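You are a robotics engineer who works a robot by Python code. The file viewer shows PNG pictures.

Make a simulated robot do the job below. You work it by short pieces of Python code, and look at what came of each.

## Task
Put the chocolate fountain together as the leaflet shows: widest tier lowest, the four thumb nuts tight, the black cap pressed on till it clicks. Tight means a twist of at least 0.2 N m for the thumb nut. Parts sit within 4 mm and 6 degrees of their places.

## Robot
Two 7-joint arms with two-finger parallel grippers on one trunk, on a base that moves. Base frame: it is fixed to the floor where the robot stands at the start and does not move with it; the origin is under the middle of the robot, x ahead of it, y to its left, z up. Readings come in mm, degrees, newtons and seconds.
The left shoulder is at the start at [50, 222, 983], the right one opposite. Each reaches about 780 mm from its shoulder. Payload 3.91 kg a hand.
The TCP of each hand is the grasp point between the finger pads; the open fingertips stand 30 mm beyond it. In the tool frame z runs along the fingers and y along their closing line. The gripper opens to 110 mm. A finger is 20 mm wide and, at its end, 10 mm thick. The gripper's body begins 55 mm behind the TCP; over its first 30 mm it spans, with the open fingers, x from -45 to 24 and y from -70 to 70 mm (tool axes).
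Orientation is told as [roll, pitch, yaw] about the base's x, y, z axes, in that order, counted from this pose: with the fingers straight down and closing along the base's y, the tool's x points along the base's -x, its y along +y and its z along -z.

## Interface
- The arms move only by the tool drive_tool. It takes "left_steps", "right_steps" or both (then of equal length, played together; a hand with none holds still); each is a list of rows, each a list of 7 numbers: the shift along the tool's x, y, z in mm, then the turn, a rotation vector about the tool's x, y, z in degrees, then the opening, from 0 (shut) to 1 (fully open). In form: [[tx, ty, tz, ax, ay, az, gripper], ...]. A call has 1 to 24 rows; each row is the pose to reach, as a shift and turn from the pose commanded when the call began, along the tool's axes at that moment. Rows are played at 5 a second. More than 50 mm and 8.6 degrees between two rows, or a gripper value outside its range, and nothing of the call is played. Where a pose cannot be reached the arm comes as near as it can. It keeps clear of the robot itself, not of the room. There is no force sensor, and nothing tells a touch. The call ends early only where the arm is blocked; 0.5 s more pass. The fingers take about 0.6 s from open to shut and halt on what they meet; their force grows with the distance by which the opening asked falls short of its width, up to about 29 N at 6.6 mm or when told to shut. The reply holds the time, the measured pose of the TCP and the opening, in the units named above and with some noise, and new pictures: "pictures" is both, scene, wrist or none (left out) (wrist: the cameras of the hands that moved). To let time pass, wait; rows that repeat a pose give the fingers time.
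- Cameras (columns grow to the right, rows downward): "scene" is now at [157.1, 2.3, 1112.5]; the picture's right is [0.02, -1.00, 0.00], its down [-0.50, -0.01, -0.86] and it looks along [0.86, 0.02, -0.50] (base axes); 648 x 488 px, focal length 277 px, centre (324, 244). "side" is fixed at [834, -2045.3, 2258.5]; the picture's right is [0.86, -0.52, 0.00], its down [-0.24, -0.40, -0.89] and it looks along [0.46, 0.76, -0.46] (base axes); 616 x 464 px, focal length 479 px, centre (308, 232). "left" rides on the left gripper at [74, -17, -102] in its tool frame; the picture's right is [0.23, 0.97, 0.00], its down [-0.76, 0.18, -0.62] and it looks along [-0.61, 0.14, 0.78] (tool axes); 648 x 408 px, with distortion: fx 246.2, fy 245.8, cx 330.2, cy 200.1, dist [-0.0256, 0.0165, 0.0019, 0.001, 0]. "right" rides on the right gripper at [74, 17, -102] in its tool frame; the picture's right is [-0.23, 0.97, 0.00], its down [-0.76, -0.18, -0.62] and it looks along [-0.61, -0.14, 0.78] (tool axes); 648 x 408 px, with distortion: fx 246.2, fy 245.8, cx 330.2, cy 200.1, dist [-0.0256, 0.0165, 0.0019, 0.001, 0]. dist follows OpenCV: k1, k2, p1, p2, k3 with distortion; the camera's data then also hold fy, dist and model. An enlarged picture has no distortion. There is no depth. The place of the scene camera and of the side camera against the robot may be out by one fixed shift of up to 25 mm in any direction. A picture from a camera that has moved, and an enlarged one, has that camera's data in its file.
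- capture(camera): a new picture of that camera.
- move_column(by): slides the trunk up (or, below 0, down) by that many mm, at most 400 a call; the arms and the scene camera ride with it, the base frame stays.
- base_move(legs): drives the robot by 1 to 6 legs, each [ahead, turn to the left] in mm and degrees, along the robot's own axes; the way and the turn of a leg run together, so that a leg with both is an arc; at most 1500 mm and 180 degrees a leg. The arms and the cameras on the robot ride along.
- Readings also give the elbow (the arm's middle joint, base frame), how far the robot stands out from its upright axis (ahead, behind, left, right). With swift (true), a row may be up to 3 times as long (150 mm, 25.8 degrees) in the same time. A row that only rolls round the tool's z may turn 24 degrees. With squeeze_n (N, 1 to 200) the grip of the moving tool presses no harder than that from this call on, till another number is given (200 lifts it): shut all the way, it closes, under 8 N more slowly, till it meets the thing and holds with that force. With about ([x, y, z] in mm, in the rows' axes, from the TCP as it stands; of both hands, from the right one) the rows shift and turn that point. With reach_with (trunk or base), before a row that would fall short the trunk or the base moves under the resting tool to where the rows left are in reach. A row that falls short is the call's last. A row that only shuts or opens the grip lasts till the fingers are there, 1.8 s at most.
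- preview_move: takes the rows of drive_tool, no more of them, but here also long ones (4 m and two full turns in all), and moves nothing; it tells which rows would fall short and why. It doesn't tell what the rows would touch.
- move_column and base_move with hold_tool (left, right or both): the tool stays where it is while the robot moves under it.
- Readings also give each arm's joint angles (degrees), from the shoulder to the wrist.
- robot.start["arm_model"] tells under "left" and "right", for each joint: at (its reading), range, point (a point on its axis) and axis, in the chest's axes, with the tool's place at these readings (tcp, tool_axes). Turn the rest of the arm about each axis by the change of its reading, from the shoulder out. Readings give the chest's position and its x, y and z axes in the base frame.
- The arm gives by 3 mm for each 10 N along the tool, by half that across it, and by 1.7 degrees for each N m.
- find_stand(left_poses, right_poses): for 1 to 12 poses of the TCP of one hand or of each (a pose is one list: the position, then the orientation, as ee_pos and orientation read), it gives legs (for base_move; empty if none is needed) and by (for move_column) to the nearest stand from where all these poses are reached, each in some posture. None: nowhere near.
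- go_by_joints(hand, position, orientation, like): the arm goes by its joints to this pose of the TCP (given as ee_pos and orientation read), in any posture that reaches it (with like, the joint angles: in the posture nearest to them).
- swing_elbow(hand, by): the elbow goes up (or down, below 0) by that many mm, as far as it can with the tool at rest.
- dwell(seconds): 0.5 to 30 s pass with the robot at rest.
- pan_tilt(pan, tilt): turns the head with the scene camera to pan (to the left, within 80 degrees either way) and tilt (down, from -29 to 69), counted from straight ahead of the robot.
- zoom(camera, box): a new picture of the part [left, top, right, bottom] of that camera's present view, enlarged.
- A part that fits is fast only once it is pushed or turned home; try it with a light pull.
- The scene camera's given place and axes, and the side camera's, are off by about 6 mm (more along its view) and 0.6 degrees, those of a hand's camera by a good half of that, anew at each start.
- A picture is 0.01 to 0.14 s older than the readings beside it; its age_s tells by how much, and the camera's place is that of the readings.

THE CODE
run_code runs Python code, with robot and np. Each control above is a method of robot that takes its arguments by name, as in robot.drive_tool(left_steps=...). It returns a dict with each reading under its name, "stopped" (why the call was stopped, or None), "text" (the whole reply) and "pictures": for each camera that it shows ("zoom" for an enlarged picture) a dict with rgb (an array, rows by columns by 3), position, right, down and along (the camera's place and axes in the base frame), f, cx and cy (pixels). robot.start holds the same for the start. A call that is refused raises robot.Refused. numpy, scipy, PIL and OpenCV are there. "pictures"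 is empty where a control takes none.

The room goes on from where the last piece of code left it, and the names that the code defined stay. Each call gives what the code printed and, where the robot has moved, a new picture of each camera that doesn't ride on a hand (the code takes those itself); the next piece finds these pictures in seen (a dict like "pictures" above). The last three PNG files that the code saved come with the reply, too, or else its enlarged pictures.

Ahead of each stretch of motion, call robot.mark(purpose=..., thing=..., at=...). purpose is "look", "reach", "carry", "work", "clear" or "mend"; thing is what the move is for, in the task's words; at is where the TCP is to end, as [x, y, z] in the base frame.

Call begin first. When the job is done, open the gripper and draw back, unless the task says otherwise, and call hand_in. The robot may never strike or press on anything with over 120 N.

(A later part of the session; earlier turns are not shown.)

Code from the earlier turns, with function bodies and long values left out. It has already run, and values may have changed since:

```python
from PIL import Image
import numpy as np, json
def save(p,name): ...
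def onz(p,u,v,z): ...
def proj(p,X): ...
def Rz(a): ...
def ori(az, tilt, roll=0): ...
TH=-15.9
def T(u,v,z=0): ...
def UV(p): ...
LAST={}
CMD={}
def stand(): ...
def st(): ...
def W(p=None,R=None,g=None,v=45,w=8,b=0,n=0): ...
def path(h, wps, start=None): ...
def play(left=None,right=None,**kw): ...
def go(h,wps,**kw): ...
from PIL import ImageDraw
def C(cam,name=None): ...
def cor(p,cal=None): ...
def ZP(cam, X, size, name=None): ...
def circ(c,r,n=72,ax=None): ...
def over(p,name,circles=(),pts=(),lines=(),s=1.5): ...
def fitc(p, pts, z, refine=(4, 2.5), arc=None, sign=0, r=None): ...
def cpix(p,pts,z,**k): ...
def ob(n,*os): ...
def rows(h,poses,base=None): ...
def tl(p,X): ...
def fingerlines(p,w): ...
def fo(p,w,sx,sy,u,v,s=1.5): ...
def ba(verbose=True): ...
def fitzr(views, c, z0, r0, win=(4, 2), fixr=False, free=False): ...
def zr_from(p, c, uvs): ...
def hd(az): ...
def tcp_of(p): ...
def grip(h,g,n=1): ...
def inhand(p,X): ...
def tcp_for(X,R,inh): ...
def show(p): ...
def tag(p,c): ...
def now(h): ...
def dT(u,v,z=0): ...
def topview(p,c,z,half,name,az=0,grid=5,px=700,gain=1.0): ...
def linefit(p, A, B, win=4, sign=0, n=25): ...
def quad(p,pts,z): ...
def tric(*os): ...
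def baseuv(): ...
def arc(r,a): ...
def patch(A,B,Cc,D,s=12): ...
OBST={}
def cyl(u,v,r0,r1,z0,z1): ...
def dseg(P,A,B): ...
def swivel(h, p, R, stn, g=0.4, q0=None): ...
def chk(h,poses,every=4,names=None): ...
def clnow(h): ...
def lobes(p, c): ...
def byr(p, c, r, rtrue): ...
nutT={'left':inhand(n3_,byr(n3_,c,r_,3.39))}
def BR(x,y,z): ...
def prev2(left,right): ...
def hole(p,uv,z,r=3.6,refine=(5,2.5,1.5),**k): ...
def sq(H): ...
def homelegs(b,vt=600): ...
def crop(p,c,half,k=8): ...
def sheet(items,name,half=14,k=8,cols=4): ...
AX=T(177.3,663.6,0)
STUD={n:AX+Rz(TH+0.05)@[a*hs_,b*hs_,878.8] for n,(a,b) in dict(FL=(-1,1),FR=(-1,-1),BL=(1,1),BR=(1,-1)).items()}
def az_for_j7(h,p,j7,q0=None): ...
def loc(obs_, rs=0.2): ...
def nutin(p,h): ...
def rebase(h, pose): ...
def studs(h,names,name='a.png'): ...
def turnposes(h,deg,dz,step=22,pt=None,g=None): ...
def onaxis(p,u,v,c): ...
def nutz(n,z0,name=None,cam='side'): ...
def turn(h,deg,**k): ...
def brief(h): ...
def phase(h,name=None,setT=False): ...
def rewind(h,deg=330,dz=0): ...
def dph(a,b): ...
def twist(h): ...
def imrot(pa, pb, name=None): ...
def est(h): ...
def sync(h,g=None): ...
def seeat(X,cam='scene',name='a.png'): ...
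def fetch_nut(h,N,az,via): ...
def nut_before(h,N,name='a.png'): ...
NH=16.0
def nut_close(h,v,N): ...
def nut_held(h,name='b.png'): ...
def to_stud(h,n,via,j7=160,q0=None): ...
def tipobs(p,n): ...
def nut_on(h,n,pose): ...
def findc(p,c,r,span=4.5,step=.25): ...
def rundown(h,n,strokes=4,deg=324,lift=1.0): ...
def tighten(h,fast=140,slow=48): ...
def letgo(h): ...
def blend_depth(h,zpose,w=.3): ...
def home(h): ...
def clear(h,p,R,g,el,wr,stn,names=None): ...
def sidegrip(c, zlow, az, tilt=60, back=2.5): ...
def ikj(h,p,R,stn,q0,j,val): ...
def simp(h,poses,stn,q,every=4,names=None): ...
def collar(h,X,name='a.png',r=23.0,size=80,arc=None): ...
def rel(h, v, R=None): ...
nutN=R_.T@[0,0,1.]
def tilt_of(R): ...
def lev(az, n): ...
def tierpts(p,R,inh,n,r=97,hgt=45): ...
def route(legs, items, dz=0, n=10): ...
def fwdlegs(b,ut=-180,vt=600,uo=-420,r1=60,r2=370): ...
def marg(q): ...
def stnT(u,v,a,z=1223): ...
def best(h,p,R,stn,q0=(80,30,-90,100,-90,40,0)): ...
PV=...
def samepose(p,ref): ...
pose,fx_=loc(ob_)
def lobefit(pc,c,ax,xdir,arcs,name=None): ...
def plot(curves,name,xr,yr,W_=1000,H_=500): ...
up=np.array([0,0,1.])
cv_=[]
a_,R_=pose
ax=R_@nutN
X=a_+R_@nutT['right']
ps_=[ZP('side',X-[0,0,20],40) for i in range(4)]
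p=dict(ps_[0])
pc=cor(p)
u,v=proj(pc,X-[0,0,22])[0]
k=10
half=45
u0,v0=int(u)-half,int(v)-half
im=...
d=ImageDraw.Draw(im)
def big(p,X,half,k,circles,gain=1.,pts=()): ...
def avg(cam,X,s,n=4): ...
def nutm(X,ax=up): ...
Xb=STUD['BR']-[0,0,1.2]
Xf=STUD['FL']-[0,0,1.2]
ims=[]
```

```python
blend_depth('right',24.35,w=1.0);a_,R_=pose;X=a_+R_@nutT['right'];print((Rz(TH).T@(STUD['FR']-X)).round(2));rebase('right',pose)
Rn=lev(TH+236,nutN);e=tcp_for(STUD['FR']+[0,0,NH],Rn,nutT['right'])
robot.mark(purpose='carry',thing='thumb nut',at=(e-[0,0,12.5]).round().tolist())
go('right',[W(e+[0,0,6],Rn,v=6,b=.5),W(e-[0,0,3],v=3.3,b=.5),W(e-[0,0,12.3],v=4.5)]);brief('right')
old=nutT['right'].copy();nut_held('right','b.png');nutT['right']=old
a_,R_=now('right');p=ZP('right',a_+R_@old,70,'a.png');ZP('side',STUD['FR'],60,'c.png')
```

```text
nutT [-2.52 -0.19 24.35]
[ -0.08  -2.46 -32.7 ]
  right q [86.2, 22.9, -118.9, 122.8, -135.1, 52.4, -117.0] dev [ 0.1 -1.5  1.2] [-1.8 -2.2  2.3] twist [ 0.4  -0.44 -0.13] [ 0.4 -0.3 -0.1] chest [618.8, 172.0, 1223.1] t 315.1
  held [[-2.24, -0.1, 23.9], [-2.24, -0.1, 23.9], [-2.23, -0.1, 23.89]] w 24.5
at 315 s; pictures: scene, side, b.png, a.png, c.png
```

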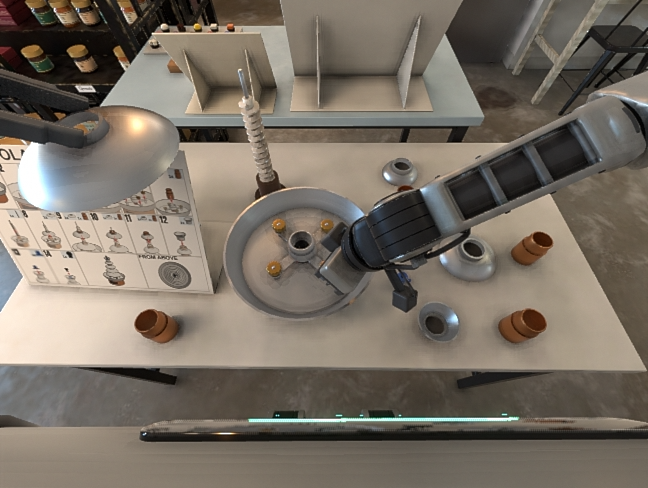

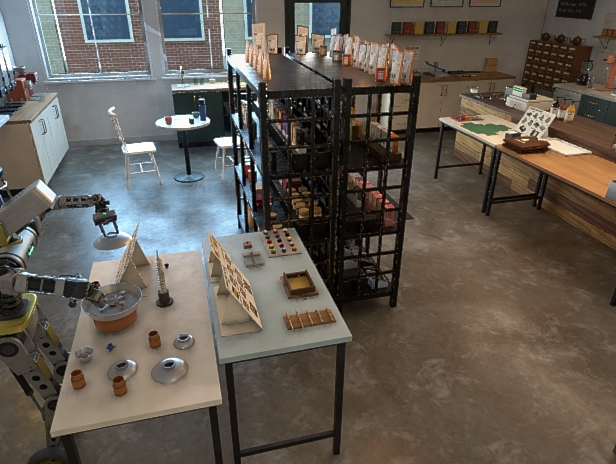

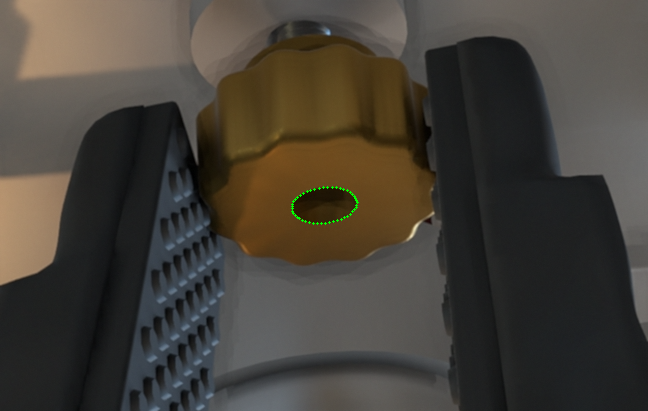

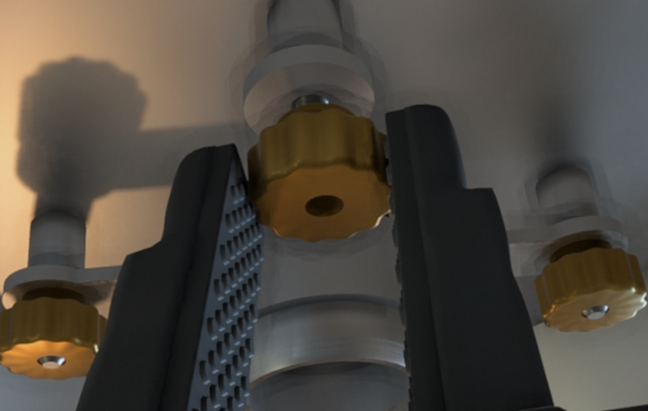

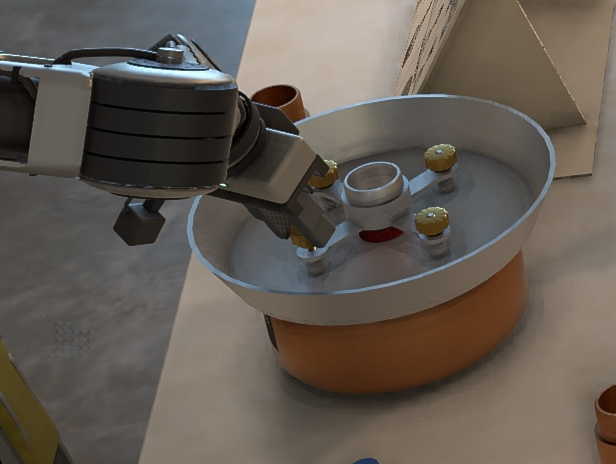

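```python
Ru=ori(TH+259,0,180);eu=np.r_[STUD['FR'][:2],881.8+20.5]
ps=grip('right',0.36)+path('right',[W(eu,Ru,.36,w=8.3)],start=(CMD['right'][0],CMD['right'][1],.36));chk('right',ps,every=0)
robot.mark(purpose='reach',thing='thumb nut',at=eu.round().tolist());play(right=ps);brief('right')
N=np.r_[STUD['FR'][:2],881.8];v=nut_before('right',N,'a.png');C('right','b.png');nutz('FR',882)
```

```text
5 [  92.    7. -118.  104.  -95.   63. -160.] 0.0 el [ 151.  361. 1225.] (35, 'bowl', 'f1')
 worst (33, 'bowl', 'f1', 3)
every row is in reach
  right q [95.5, 5.6, -120.9, 104.5, -92.3, 58.9, -159.5] dev [-0.4 -1.2 -0.5] [-1.  -1.9 -0.7] twist [ 0.31 -0.25 -0.43] [ 0.4 -0.2 -0.3] chest [619.0, 171.2, 1221.8] t 317.0
  nut at [130.5 614.5 881.8] in hand [ 1.26 -0.1  20.03]
  nut FR top z (np.float64(882.13), 0.12) px 307.14 228.63
at 317 s; pictures: scene, side, a.png, b.png
```

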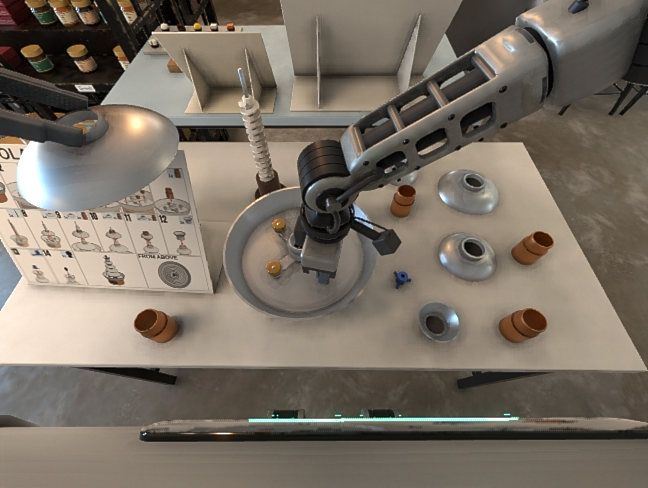

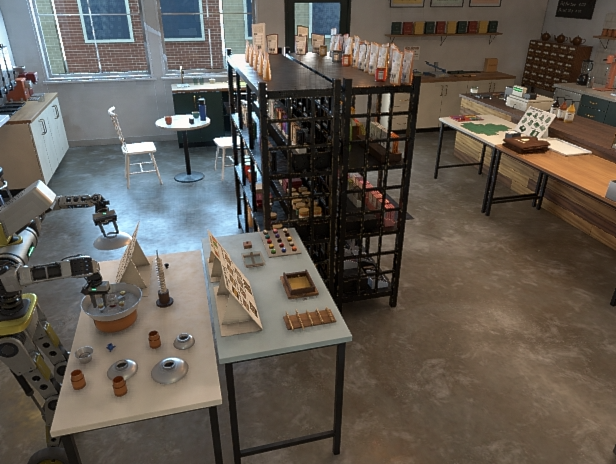

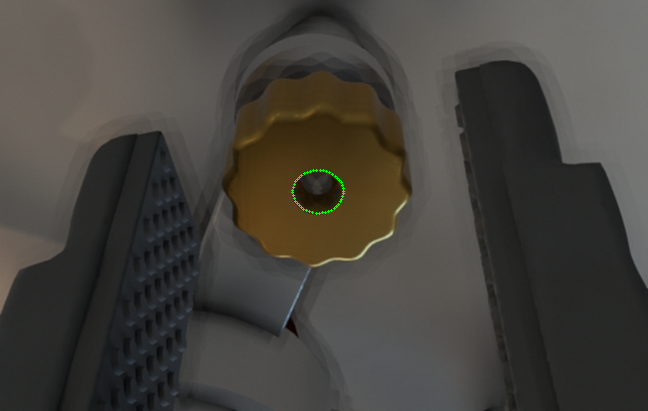

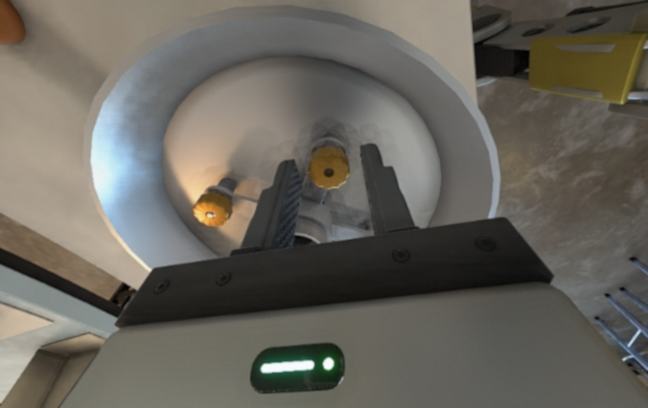

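```python
p_,R_,g=CMD['right'];R2=ori(TH+259,0,180);p2=p_+R_@[v[0],v[1],0]+[0,0,0.6]
play(right=[(p2,R2,.3),(p2,R2,0),(p2-[0,0,1.2],R2,0)],squeeze_n=200);nutT['right']=np.array([0,0,20.6]);ph=phase('right','b.png',True);brief('right')
if abs(ph[1][0])<2.5: ph=rundown('right','FR',4,324,lift=.6)
```

```text
in hand [-0.15  0.17 20.6 ] lobe phase 18.0 amp 0.47 r 12.01 w 24.4 tip over top -2.65
  right q [95.5, 5.9, -120.9, 104.7, -92.5, 58.8, -159.6] dev [-0.4 -0.9  0.9] [ 0.5 -0.9  0.8] twist [ 0.43 -0.31 -0.33] [ 0.4 -0.2 -0.2] chest [619.0, 171.5, 1221.9] t 318.0
  in hand [-0.11  0.16 20.6 ] lobe phase 17.9 amp 0.52 r 12.07 w 24.4 tip over top -2.55
  right q [86.3, 10.3, -111.6, 104.7, -100.0, 69.0, 162.9] dev [-0.9 -0.   0.1] [ 0.3 -0.1  0.6] twist [ 0.42 -0.52  0.14] [ 0.4 -0.4  0.2] chest [619.0, 171.4, 1221.7] t 321.2
  in hand [-0.42  0.16 20.6 ] lobe phase 17.0 amp 0.47 r 11.9 w 24.5 tip over top -1.9
  in hand [-0.93  0.09 20.6 ] lobe phase 12.8 amp 0.45 r 12.13 w 24.5 tip over top -1.6
  right q [87.2, 9.7, -112.7, 104.5, -99.3, 68.4, 163.6] dev [ 0.5 -1.2  0. ] [ 0.9 -1.7 -0.6] twist [ 0.06 -0.49 -0.42] [-0.2 -0.3 -0.4] chest [620.0, 172.3, 1221.0] t 328.8
  in hand [-1.15  0.13 20.6 ] lobe phase 12.3 amp 0.48 r 12.03 w 24.2 tip over top -1.05
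  in hand [-0.47  0.   20.6 ] lobe phase 8.4 amp 0.41 r 12.21 w 24.1 tip over top -0.8
  right q [87.2, 9.7, -112.5, 104.4, -99.2, 68.4, 163.2] dev [-0.2 -1.4  0.4] [ 0.3 -1.1 -1.2] twist [ 0.3  -0.39 -0.1 ] [ 0.2 -0.1 -0. ] chest [619.4, 173.3, 1219.6] t 336.6
  in hand [-0.74  0.08 20.6 ] lobe phase 9.1 amp 0.48 r 12.11 w 24.3 tip over top -0.05
  in hand [ 1.34  0.25 20.59] lobe phase 3.9 amp 0.41 r 12.02 w 24.2 tip over top 0.1
  right q [85.5, 9.8, -111.7, 104.1, -101.0, 69.5, 163.4] dev [ 0.1 -1.4  1.5] [ 0.5 -1.3  0.5] twist [-0.04 -0.63  0.08] [-0.  -0.4  0.1] chest [618.1, 171.6, 1224.7] t 344.7
  in hand [ 1.34  0.25 20.6 ] lobe phase 4.6 amp 0.49 r 12.01 w 24.2 tip over top 0.9
  in hand [-1.25  0.21 20.6 ] lobe phase 29.4 amp 0.43 r 12.1 w 24.1 tip over top 1.0
at 349 s; pictures: scene, side, a.png, b.png
```

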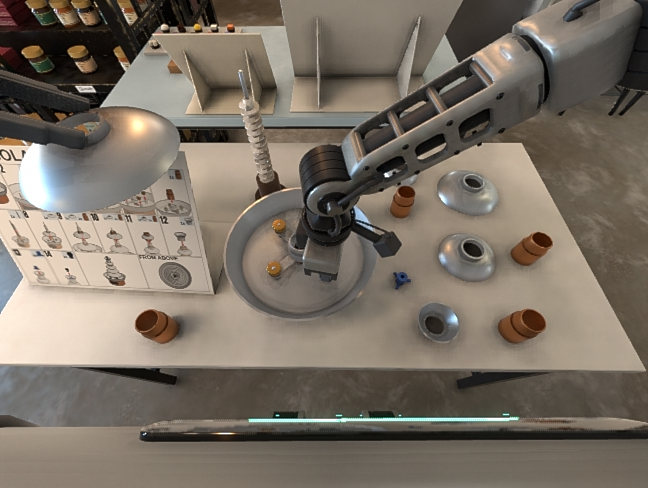

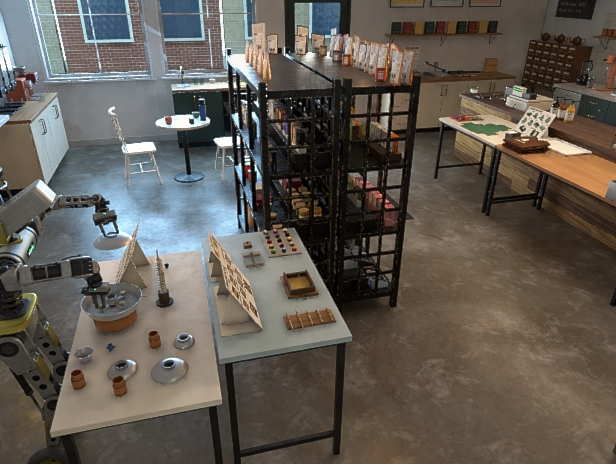

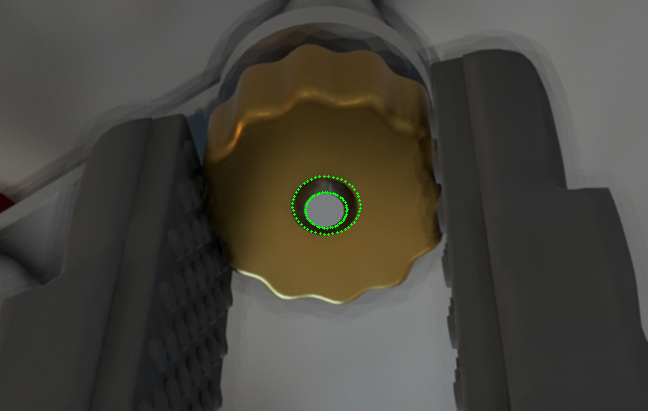

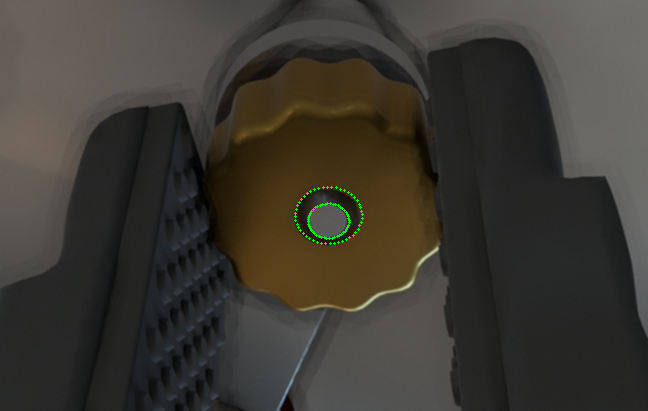

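```python
robot.mark(purpose='work',thing='thumb nut',at=CMD['right'][0].round().tolist());t1,p2=tighten('right',140,36)
```

```text
in hand [-1.23  0.21 20.6 ] lobe phase 29.3 amp 0.46 r 12.14 w 24.1 tip over top 1.0
  right q [91.1, 7.3, -117.3, 104.0, -96.4, 63.3, 15.8] dev [-0.6 -2.5  0.2] [ 0.2 -2.   0.2] twist [-0.02 -0.28  0.31] [ 0.1 -0.3  0.4] chest [619.1, 171.8, 1222.9] t 351.1
  in hand [-0.59 -0.05 20.6 ] lobe phase 19.1 amp 0.46 r 12.14 w 25.1 tip over top 0.95
  twist before -0.05 now 0.36 slip -10.2
at 351 s; pictures: scene, side, a.png
```

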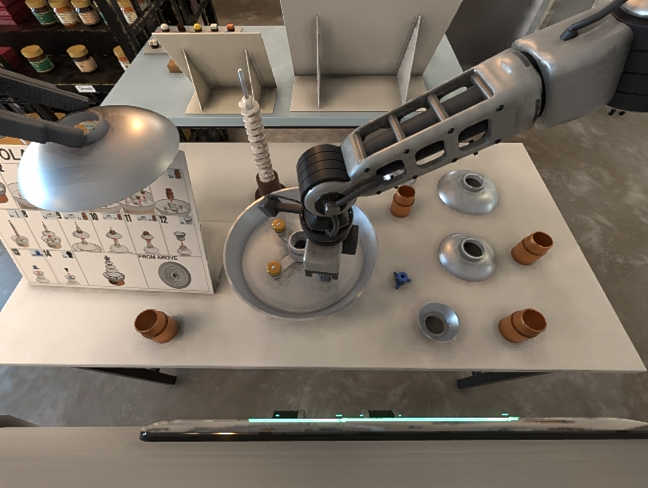

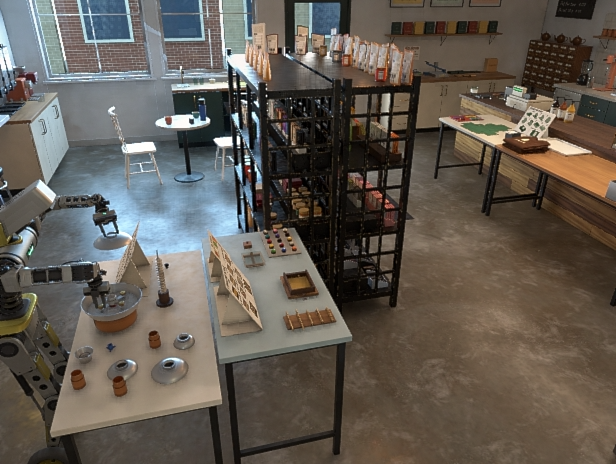

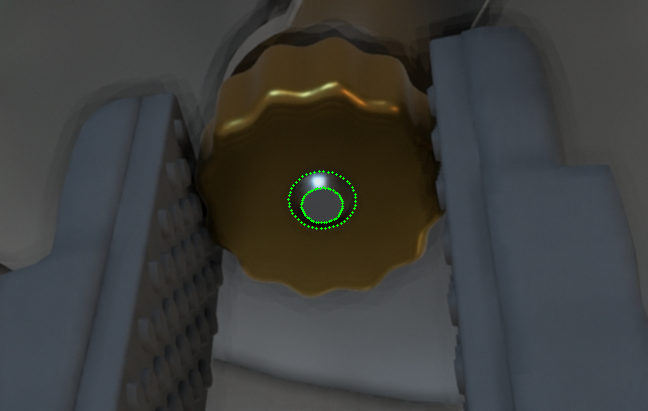

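```python
tw0=np.mean([twist('right') for i in range(3)]);ph=phase('right');play(right=turnposes('right',12,0,step=6));brief('right');p2=phase('right','a.png');print(tw0,[round(twist('right'),2) for i in range(3)],'slip',dph(ph,p2))
```

```text
in hand [-0.59 -0.05 20.6 ] lobe phase 19.1 amp 0.47 r 12.14 w 25.1 tip over top 0.95
  right q [91.7, 7.2, -117.5, 104.1, -95.6, 63.1, 28.2] dev [-0.5 -1.5 -0.1] [ 0.1 -2.   0.1] twist [ 0.05 -0.11 -0.08] [ 0.  -0.1 -0.2] chest [618.0, 171.9, 1219.4] t 351.8
  in hand [-6.00e-01 -1.00e-02  2.06e+01] lobe phase 6.8 amp 0.48 r 12.1 w 25.1 tip over top 0.9
0.3552437946156091 [np.float64(-0.14), np.float64(-0.14), np.float64(-0.14)] slip -12.318484230332512
at 352 s; pictures: scene, side, a.png
```

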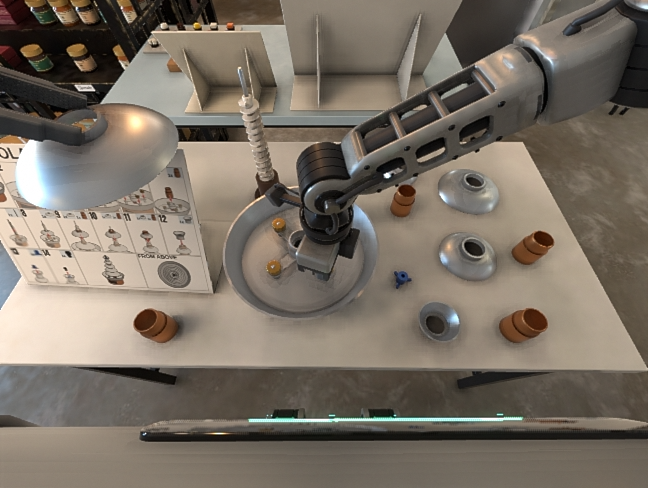

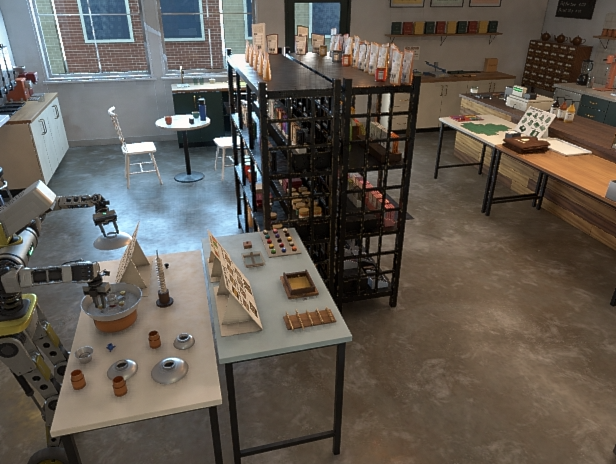

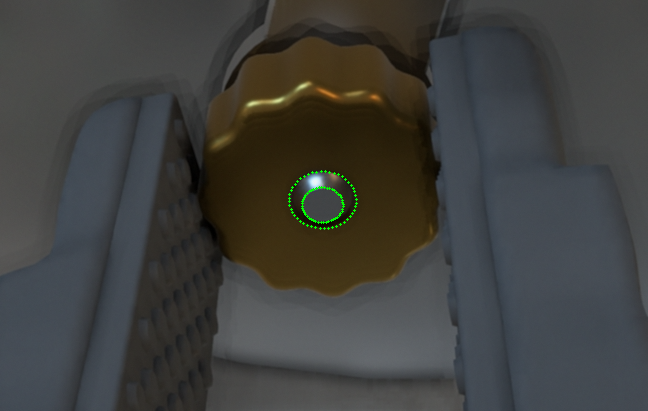

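```python
ph=p2;play(right=turnposes('right',16,0,step=8));brief('right');p2=phase('right','a.png');print(round(twist('right'),2),'slip',dph(ph,p2))
```

```text
right q [90.9, 7.7, -116.8, 104.1, -96.4, 63.7, 43.5] dev [-1.  -1.5  0. ] [ 0.2 -1.7 -0.1] twist [ 0.24 -0.26  0.33] [ 0.1 -0.3  0.5] chest [617.7, 171.9, 1219.5] t 352.6
  in hand [-1.14 -0.13 20.6 ] lobe phase 21.0 amp 0.49 r 12.06 w 24.1 tip over top 0.75
0.42 slip 14.247335992851081
at 353 s; pictures: scene, side, a.png
```

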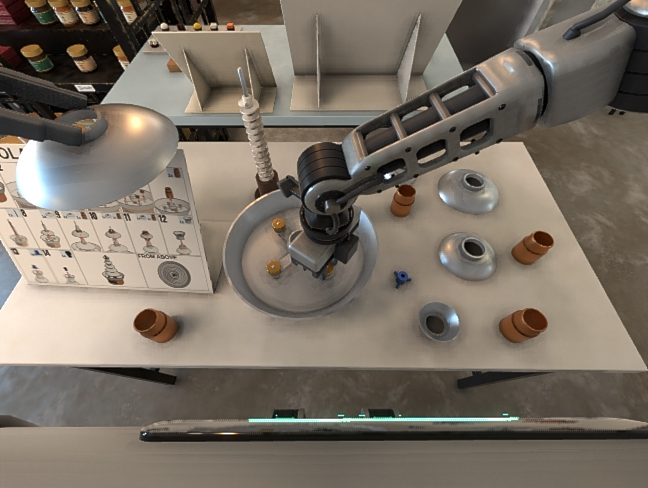

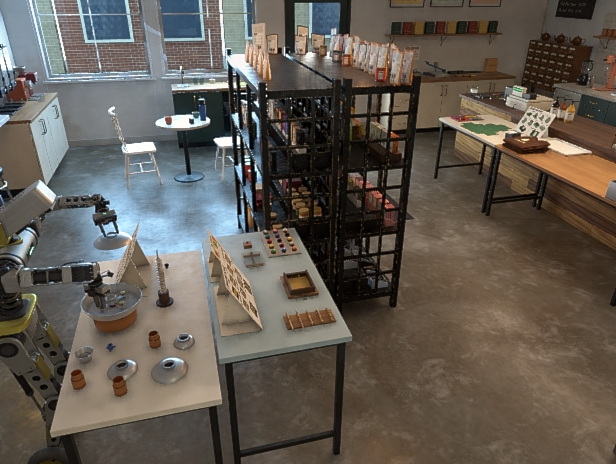

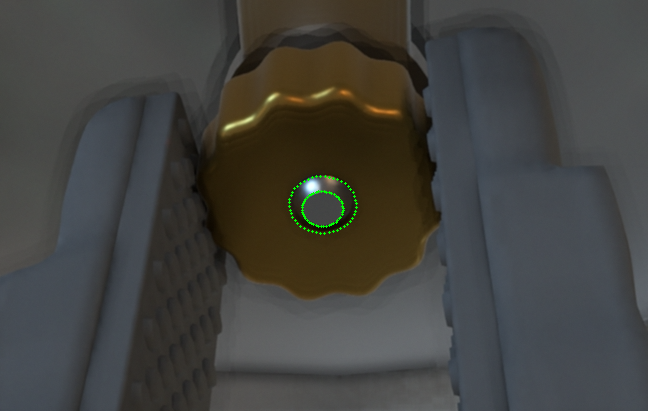

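```python
ph=p2;play(right=turnposes('right',4,0,step=4));brief('right');p2=phase('right','a.png');print(round(twist('right'),2),'slip',dph(ph,p2))
if twist('right')>0.62: letgo('right')
```

```text
right q [90.8, 7.7, -116.6, 104.2, -96.6, 64.0, 47.8] dev [ 0.2 -1.6 -0.8] [ 0.  -1.8 -0.1] twist [ 0.2  -0.33  0.29] [ 0.1 -0.4  0.3] chest [617.9, 171.8, 1219.5] t 353.1
  in hand [-0.7  -0.06 20.6 ] lobe phase 17.4 amp 0.48 r 12.26 w 24.3 tip over top 1.1
0.29 slip -3.6117471300015325
at 353 s; pictures: scene, side, a.png
```

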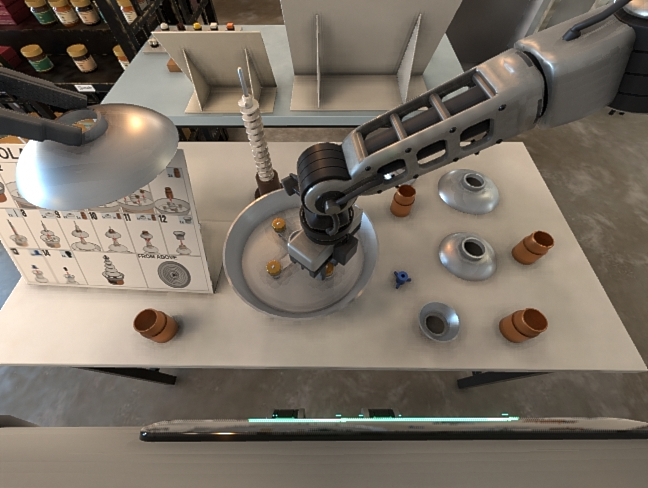

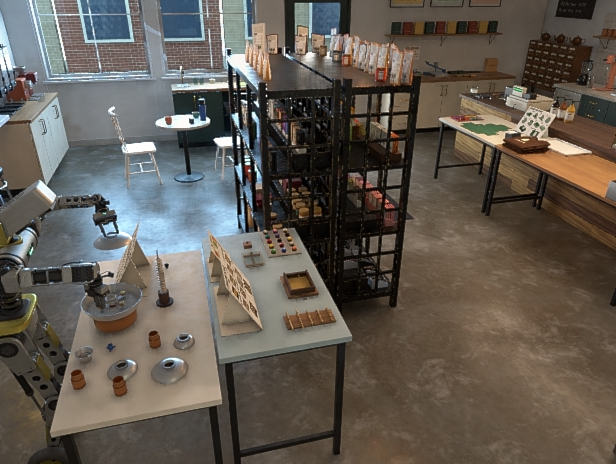

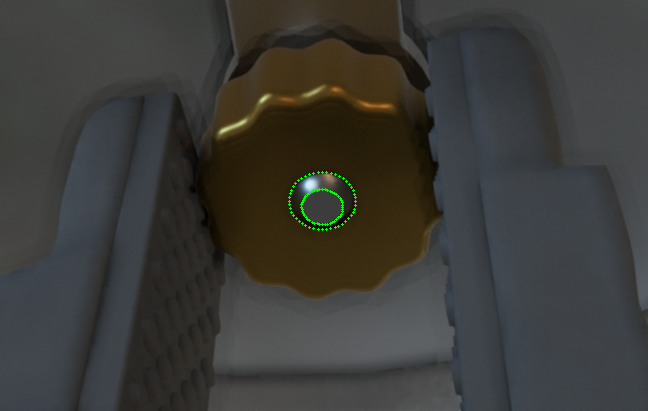

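```python
letgo('right'); brief('right')
```

```text
  hand moved [ 0.15  0.16 -0.01] turned [ 0.15  0.49 -0.45] 105
  spring back: readings 0.49 picture 0.45 joint 7 0.2 => Nm 0.27
  right q [90.6, 7.8, -116.4, 103.8, -96.0, 64.1, 47.6] dev [-0.6 -1.3 -0. ] [ 0.1 -1.6 -0.2] twist [ 0.29  0.09 -0.2 ] [ 0.3  0.1 -0.2] chest [617.7, 172.0, 1219.5] t 353.6
at 354 s; pictures: scene, side
```

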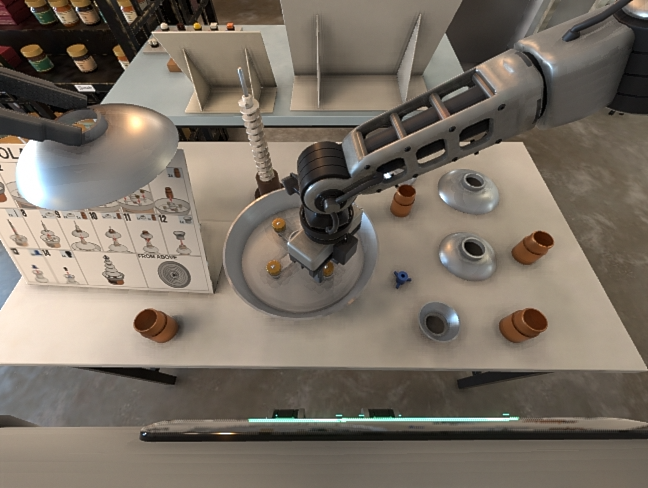

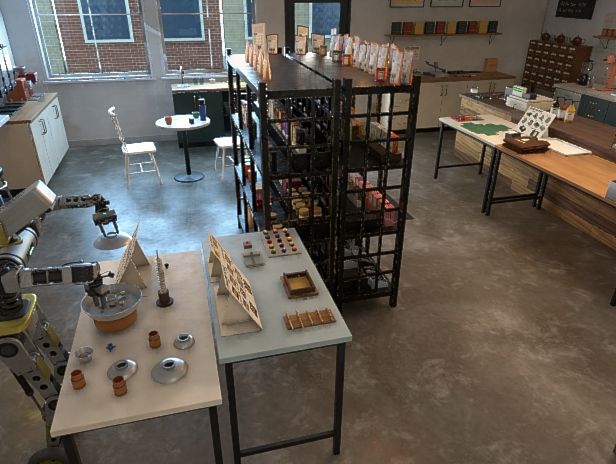

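```python
TUB={'A':T(369,427.5,811.3),'B':T(65,245,811.3),'D':T(237,155,811.3),'L':T(53.3,944.5,811.3)};ims=[]
for n,X in TUB.items():
    p=ZP('scene',X-[0,0,30],120);c=findc(p,X,19.44,span=9,step=.6);c,r_,e=fitc(p,proj(cor(p),circ(c,19.44,16)),811.3,refine=(3,2));TUB[n]=c;print(n,UV(c),round(r_,2),round(e,2))
    ims.append(big(p,c-[0,0,30],120,2,[(c,r_),(c,22.3),(c-[0,0,26],25.9),(c-[0,0,71],25.9)]))
Image.fromarray(np.vstack([np.hstack(ims[:2]),np.hstack(ims[2:])])).save('a.png')
p=ZP('scene',AX+[0,0,870],150,'b.png')
```

```text
A [368.7 427.7 811.3] 19.36 0.03
B [ 61.4 242.6 811.3] 19.4 0.02
D [234.3 158.7 811.3] 19.35 0.02
L [ 54.1 945.9 811.3] 19.36 0.03
at 354 s; pictures: a.png, b.png
```

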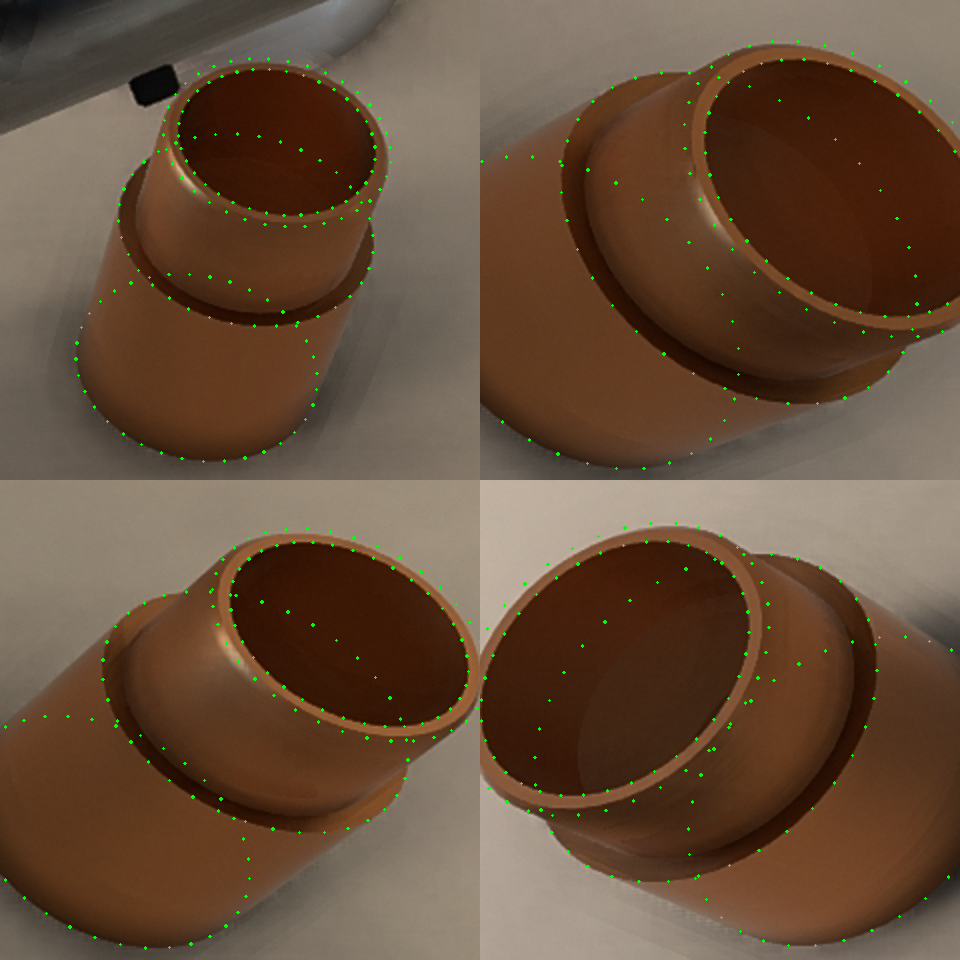

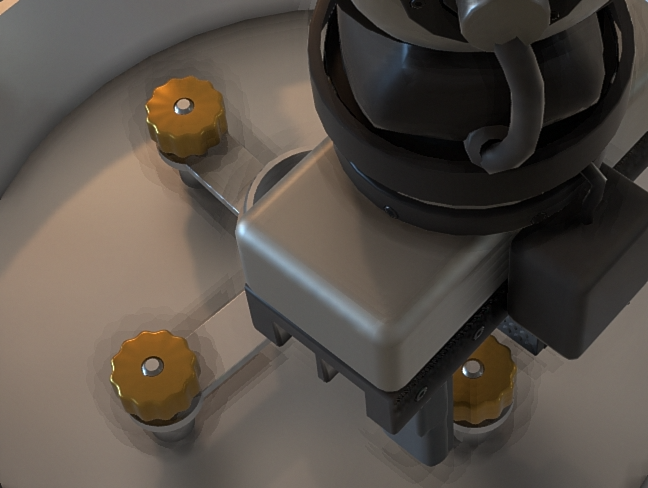

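```python
PT_={}
for n,(u,v,z,s) in dict(t2=(436,241,760,170),t3=(234,291,760,150),t4=(503,403,760,120),crown=(67,404,760,110),blue=(171,453,752,70)).items():
    PT_[n]=(ZP('scene',T(u,v,z),s),ZP('side',T(u,v,z),s))
Image.fromarray(np.vstack([np.hstack([PT_['t2'][0]['rgb'],PT_['t3'][0]['rgb']]),np.hstack([PT_['crown'][0]['rgb'],PT_['blue'][0]['rgb']])])).save('a.png')
sd=avg('side',T(300,300,760),300);save(sd,'b.png')
```

```text
at 354 s; pictures: a.png, b.png
```

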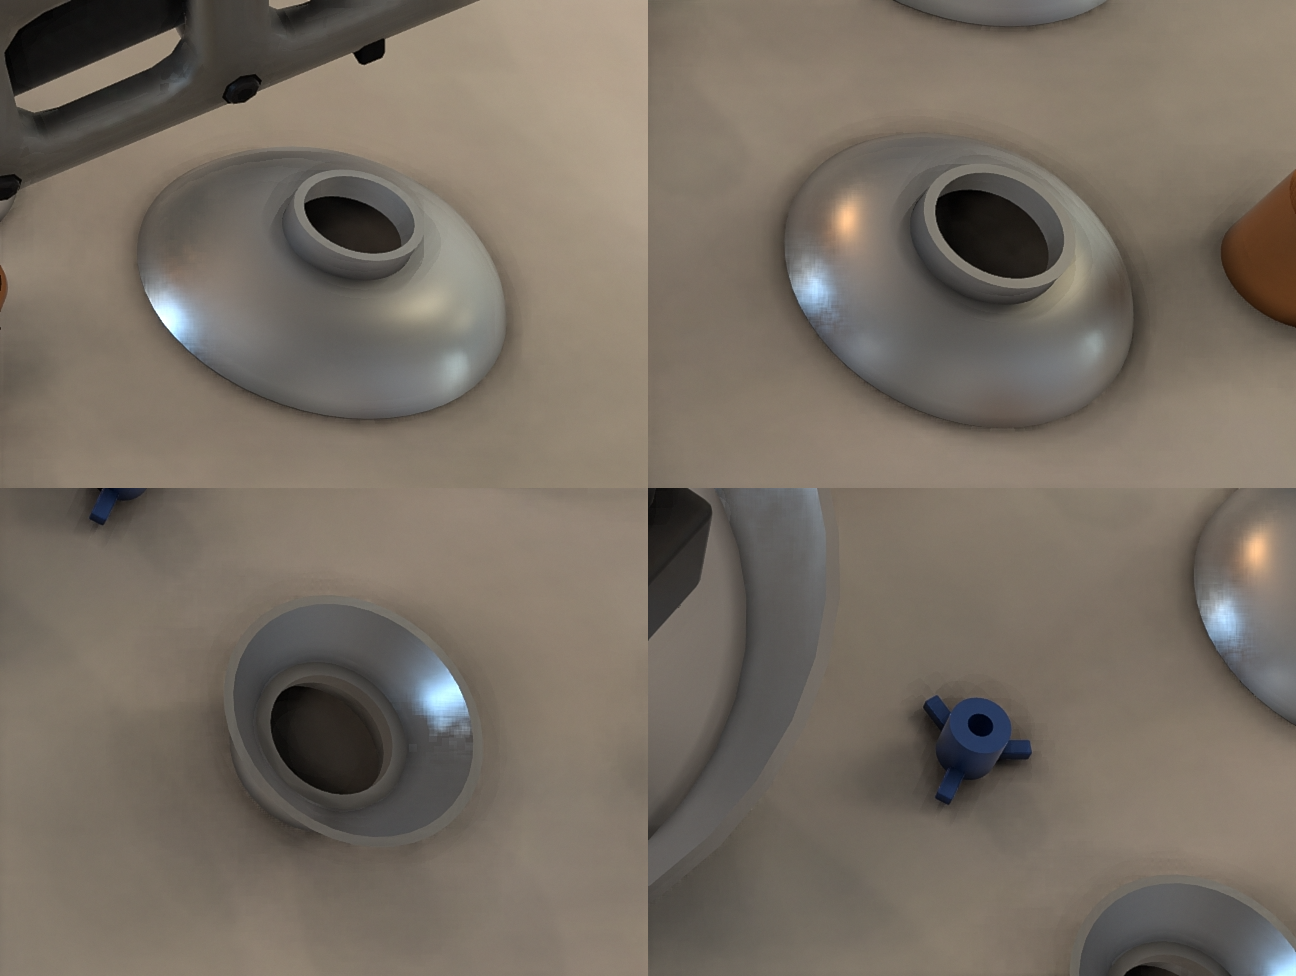

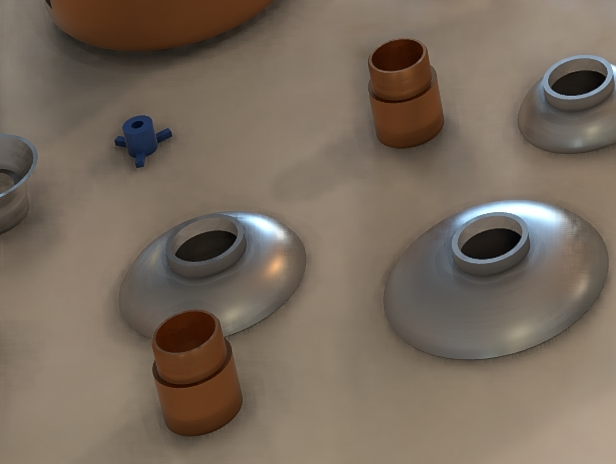

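```python
PART={}
def base_top(p,rim,top,z0=740.8,arc=None):
    c,r_,e=fitc(p,rim,z0,refine=(3,2),arc=arc);z,rt=zr_from(p,[c[0],c[1],z0+35],top);x=fitzr([(p,None,0)],c,z,rt,win=(3,2));print('  rim',UV(c),round(r_,2),round(e,2));return np.r_[c[:2],x[0]],r_,x[1]
PART['t2']=base_top(PT_['t2'][0],[(137,255),(180,340),(270,400),(370,419),(470,390),(506,310)],[(304,198),(345,175),(400,195),(414,232),(375,254),(320,232)],arc=[(0,200)])
PART['t3']=base_top(PT_['t3'][0],[(785-648,240),(830-648,340),(920-648,410),(1020-648,428),(1100-648,390),(1133-648,310)],[(935-648,205),(975-648,172),(1040-648,195),(1062-648,243),(1020-648,278),(960-648,255)],arc=[(0,200)])
p=PT_['crown'][0];pv=PV['crown']
x=tric((p,352,720-488),(pv,287,205));print(x)
c,r_,e=fitc(p,[(225,705-488),(260,618-488),(335,596-488),(440,650-488),(482,750-488),(450,825-488),(380,845-488),(280,800-488)],x[2],refine=(3,2));o1=(p,*proj(cor(p),c)[0])
c,r_,e=fitc(pv,[(162,250),(200,170),(280,112),(350,100),(412,160),(380,240),(300,300),(220,312)],x[2],refine=(3,2));o2=(pv,*proj(cor(pv),c)[0]);x=tric(o1,o2)
c,r_,e=fitc(p,[(225,705-488),(260,618-488),(335,596-488),(440,650-488),(482,750-488),(450,825-488),(380,845-488),(280,800-488)],x[2],refine=(3,2));print('crown',UV(c),r_);PART['crown']=(c,r_)
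x=tric((PT_['blue'][0],980-648,724-488),(PV['blue'],258,218),(sd,137,124));PART['blue']=(x,)
u4=onz(cor(sd),578,76,772);print(UV(u4));print({k:(UV(v[0]),np.round(v[1:],1)) for k,v in PART.items()})
```

```text
z 780.58 r 22.86 off [-0. -0.] err 0.15 123
  rim [434.1 235.5 740.8] 80.35 0.09
  z 777.37 r 22.89 off [-0. -0.] err 0.15 123
  rim [232.4 289.1 740.8] 65.37 0.08
  tri [ 64.1 401.7 784.4] [2.0, 2.0]
[821.7 -86.2 784.4]
  tri [ 66.  400.1 782.1] [2.3, 2.3]
crown [ 65.9 402.6 782.1] 40.07264914230542
  tri [167.4 451.1 765.4] [2.6, 3.0, 0.7]
[500.8 415.5 772. ]
{'t2': (array([434.1, 235.5, 780.6]), array([80.3, 22.9])), 't3': (array([232.4, 289.1, 777.4]), array([65.4, 22.9])), 'crown': (array([ 65.9, 402.6, 782.1]), array([40.1])), 'blue': (array([167.4, 451.1, 765.4]), array([], dtype=float64))}
at 354 s; pictures: none, as the robot has not moved
```

```python
def dome(c,R_,H): 
    u,v,z=UV(c);return np.vstack([cyl(u,v,27,27,z-10,z),cyl(u,v,R_*.75,27,z-10-(H-10)*.42,z-10),cyl(u,v,R_,R_*.75,z-H,z-10-(H-10)*.42)])
def tubeo(c): u,v,z=UV(c);return np.vstack([cyl(u,v,26,26,z-71,z-26),cyl(u,v,22.3,22.3,z-26,z)])
PART['t4']=(T(500.8,415.5,774.3),50.,23.)
for n in TUB: OBST['tube'+n]=tubeo(TUB[n])
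for n in('t2','t3','t4'): OBST[n]=dome(PART[n][0],PART[n][1],PART[n][0][2]-740.3)
OBST['crown']=np.vstack([cyl(66,402.6,26,26,740,760),cyl(66,402.6,26,40,760,782)]);OBST['blue']=cyl(168,451,19,9,740,765)
OBST['spider']=np.vstack([cyl(177.3,663.6,26,23,862,893)]+[cyl(*UV(s)[:2],13,13,862,879) for s in STUD.values()])
def others(*ex): return [k for k in OBST if k not in ex]
sync('right');p0,R0,_=CMD['right'];print(np.degrees(np.arctan2(R0[1,0],R0[0,0]))-TH)
for azp,tl_,azq in((35,45,65),(45,45,70),(40,55,75),(45,30,60),(45,0,45)):
    gP,RP=sidegrip(TUB['A'],750.3,azp,tl_,5);pre=gP-RP[:,2]*8
    ps=path('right',[W(p0+[0,0,50],v=25,b=1),W(T(240,490,960),ori(TH+48,tl_*.55,180),.55,v=45,b=2),W(gP-RP[:,2]*75+[0,0,25],RP,.7,v=40,b=1),W(pre,v=24)])
    print(azp,tl_,len(ps));q,o=simp('right',ps,stand(),LAST['right_joint angles'],every=0,names=others('spider','tubeA'))
    gQ,RQ=sidegrip(AX,893,azq,tl_,5)
    ps2=path('right',[W(gP+[0,0,190],v=35,b=2),W(gQ+[0,0,60],RQ,v=40,b=1),W(gQ,v=20)],start=(gP,RP,.47));q,o=simp('right',ps2,stand(),q,every=0,names=others('spider','tubeA'))
```

```text
50.79873418762687
35 45 14
  13 [  63.   39. -107.   72. -142.    9.   44.] 0.0 el [  70.  206. 1102.] (53, 't4', 'f1')
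 worst (33, 'bowl', 'f2', 5)
  15 [  77.   27. -110.  115. -148.   37.   52.] 0.0 el [ 120.  261. 1151.] (75, 'bowl', 'block')
 worst (68, 'bowl', 'f2', 7)
45 45 14
  13 [ 57.  39. -96.  66. -71.  13. -41.] 0.0 el [  59.  205. 1085.] (46, 't4', 'f1')
 worst (34, 'bowl', 'f2', 5)
  15 [  72.   29. -104.  113. -138.   36.   35.] 0.0 el [ 110.  251. 1132.] (75, 'bowl', 'block')
 worst (67, 't4', 'f1', 0)
40 55 14
  13 [  53.   41.  -96.   68. -150.   -4.   40.] 0.0 el [  44.  198. 1073.] (41, 't3', 'block')
 worst (34, 'bowl', 'f2', 5)
  15 [  73.   33. -110.  111. -149.   18.   40.] 0.0 el [ 103.  234. 1136.] (58, 'bowl', 'block')
 worst (58, 'bowl', 'block', 15)
45 30 14
  13 [  69.   33. -109.   63.  -83.   26.  -17.] 0.0 el [  96.  234. 1119.] (42, 't4', 'f1')
 worst (36, 'bowl', 'f2', 5)
  16 [  86.   17. -112.  110. -126.   47.   50.] 0.0 el [ 143.  311. 1193.] (79, 'bowl', 'f2')
 worst (63, 't4', 'f1', 0)
45 0 14
  13 [  69.    4. -110.   20.  -78.   63.  -27.] 0.0 el [ 128.  376. 1106.] (32, 't4', 'f1')
 worst (32, 't4', 'f1', 13)
  16 [  92.   -2. -113.   84.  -86.   68.   41.] 0.0 el [ 148.  409. 1221.] (75, 'bowl', 'f2')
 worst (56, 't4', 'f1', 0)
at 354 s; pictures: none, as the robot has not moved
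```

```python
gP,RP=sidegrip(TUB['A'],752,45,30,4);pre=gP-RP[:,2]*8
ps=path('right',[W(p0+[0,0,60],v=26,b=1),W(T(250,490,975),ori(TH+48,16,180),.55,v=45,b=2),W(gP-RP[:,2]*85+[0,0,20],RP,.68,v=40,b=1),W(pre,v=26)])
chk('right',ps,every=0,names=others('spider','tubeA'));chk('right',ps,every=0,names=['tubeA'])
robot.mark(purpose='reach',thing='copper tube',at=gP.round().tolist());play(right=ps);st()
def tubetop(h,X,name='a.png',size=75,r=19.4,span=5):
    p=ZP(h,X,size);c=findc(p,X,r,span=span,step=.4);c,r_,e=fitc(p,proj(cor(p),circ(c,r,16)),c[2],refine=(3,2));over(p,name,circles=[(c,r_)],s=1);v1=inhand(p,c);v=inhand(p,byr(p,c,r_,r));print('  top',UV(c),'r',round(r_,2),round(e,3),'in hand by plane',v1.round(2),'by size',v.round(2));return v1,v
v1,v2=tubetop('right',TUB['A']);C('right','b.png');print('want',RP.T@(TUB['A']-gP))
```

```text
13 [  69.   33. -109.   64.  -84.   26.  -16.] 0.0 el [  96.  232. 1120.] (44, 't4', 'f1')
 worst (44, 't4', 'f1', 13)
every row is in reach
  13 [  69.   33. -109.   64.  -84.   26.  -16.] 0.0 el [  96.  232. 1120.] (11, 'tubeA', 'f1')
 worst (11, 'tubeA', 'f1', 13)
every row is in reach
left [1083.7, 376.4, 1132.9] uv [189.3 918.4] [-0.2, 55.2, 94.1] w 52.9 q [92.8, 91.3, -88.7, 106.5, -40.4, 65.0, -65.6] elb [-151. 1116. 1217.] dev [-0.7 -1.9  1.5] [ 0.  -0.3  0.2]
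right [1116.9, -146.8, 790.5] uv [364.6 424.3] [0.3, 30.1, -150.4] w 74.5 q [69.4, 33.2, -109.6, 64.6, -84.3, 25.3, -15.9] elb [  96.  231. 1124.] dev [0.6 0.9 0.6] [-0.2 -0.2  0.3]
t 356.9 base [621.3, 171.5, -14.6] chest [618.7, 171.4, 1219.4] head [0.0, 57.9]
  top [370.6 426.5 811.3] r 19.46 0.015 in hand by plane [ 16.78   2.45 -14.39] by size [ 16.96   2.49 -14.66]
want [ 1.61858984e+01  2.29044120e-14 -2.33553064e+01]
at 357 s; pictures: scene, side, a.png, b.png
```

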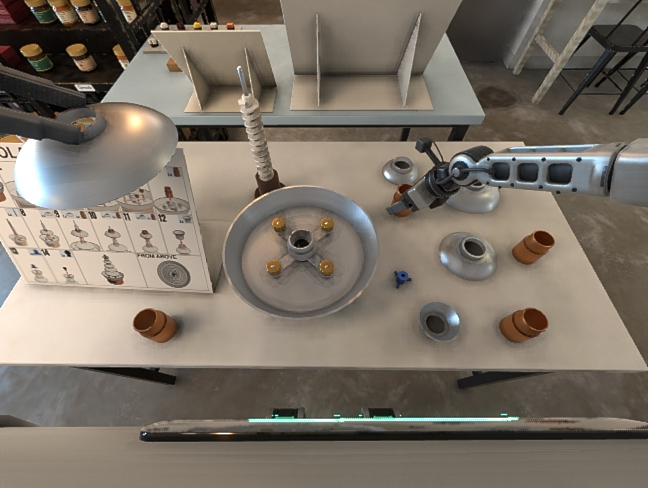

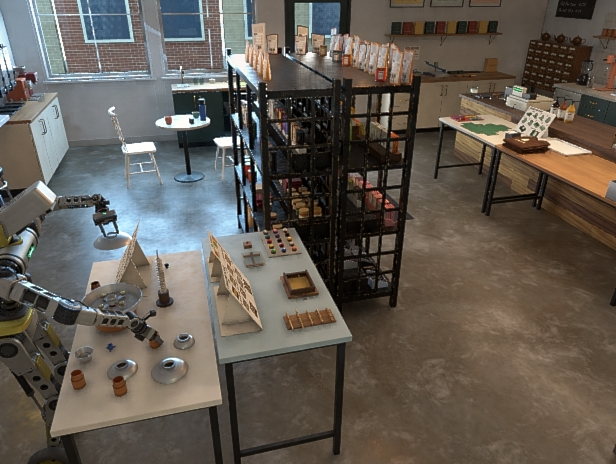

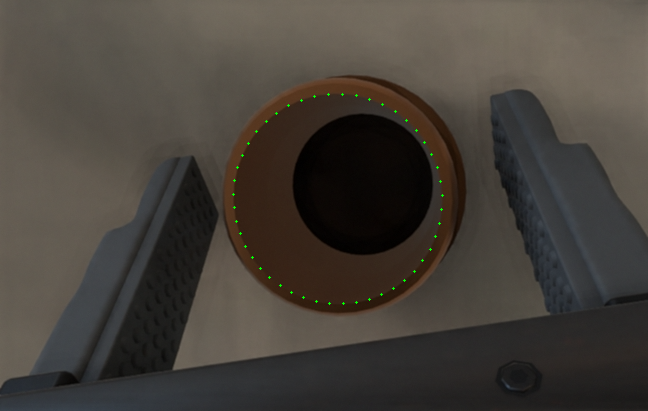

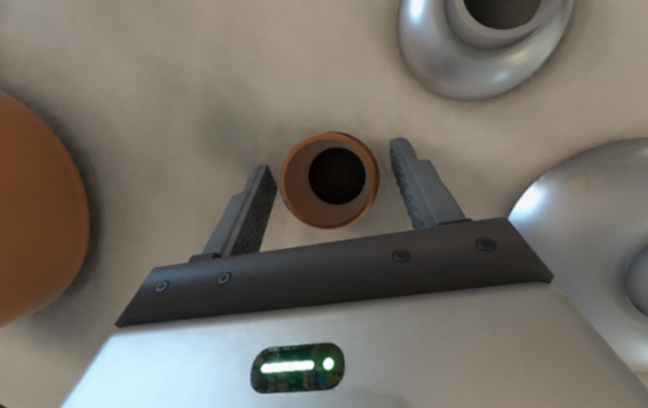

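```python
want=RP.T@(TUB['A']-gP);v=(v1+v2)/2;p_,R_,g=CMD['right'];p2=p_+R_@(v-want)
play(right=[(p2,R_,.58),(p2,R_,0)]);print(LAST['right_width'])
a_,R_=now('right');v1,v2=tubetop('right',a_+R_@want);HT={'right':(v1+v2)/2};HN={'right':est('right')[1].T@up}
pk=avg('scene',AX+[0,0,872],60,4);topview(pk,AX,872,22,'b.png',gain=3.5)
ps_=avg('scene',AX+[0,0,880],150,2);sd=avg('side',AX+[0,0,880],150,4)
x1=fitzr([(ps_,None,0),(sd,None,0)],AX,893.3,19.45,win=(3,2),free=True);x2=fitzr([(ps_,[(20,160)],0),(sd,[(20,160)],0)],AX,881,26,win=(4,2))
Image.fromarray(np.hstack([big(ps_,AX+[0,0,880],100,3,[([*AX[:2],x1[0]],x1[1]),([*AX[:2],x2[0]],x2[1])]),big(sd,AX+[0,0,880],50,6,[([*AX[:2],x1[0]],x1[1]),([*AX[:2],x2[0]],x2[1])])])).save('c.png')
```

```text
51.4
  top [373.1 427.4 815.6] r 19.46 0.132 in hand by plane [ 18.47   0.25 -22.02] by size [ 18.66   0.31 -22.3 ]
  z 893.23 r 19.33 off [ 0.09 -0.11] err 0.07 219
  z 879.44 r 25.39 off [ 0. -0.] err 0.09 83
at 358 s; pictures: scene, side, a.png, b.png, c.png
```

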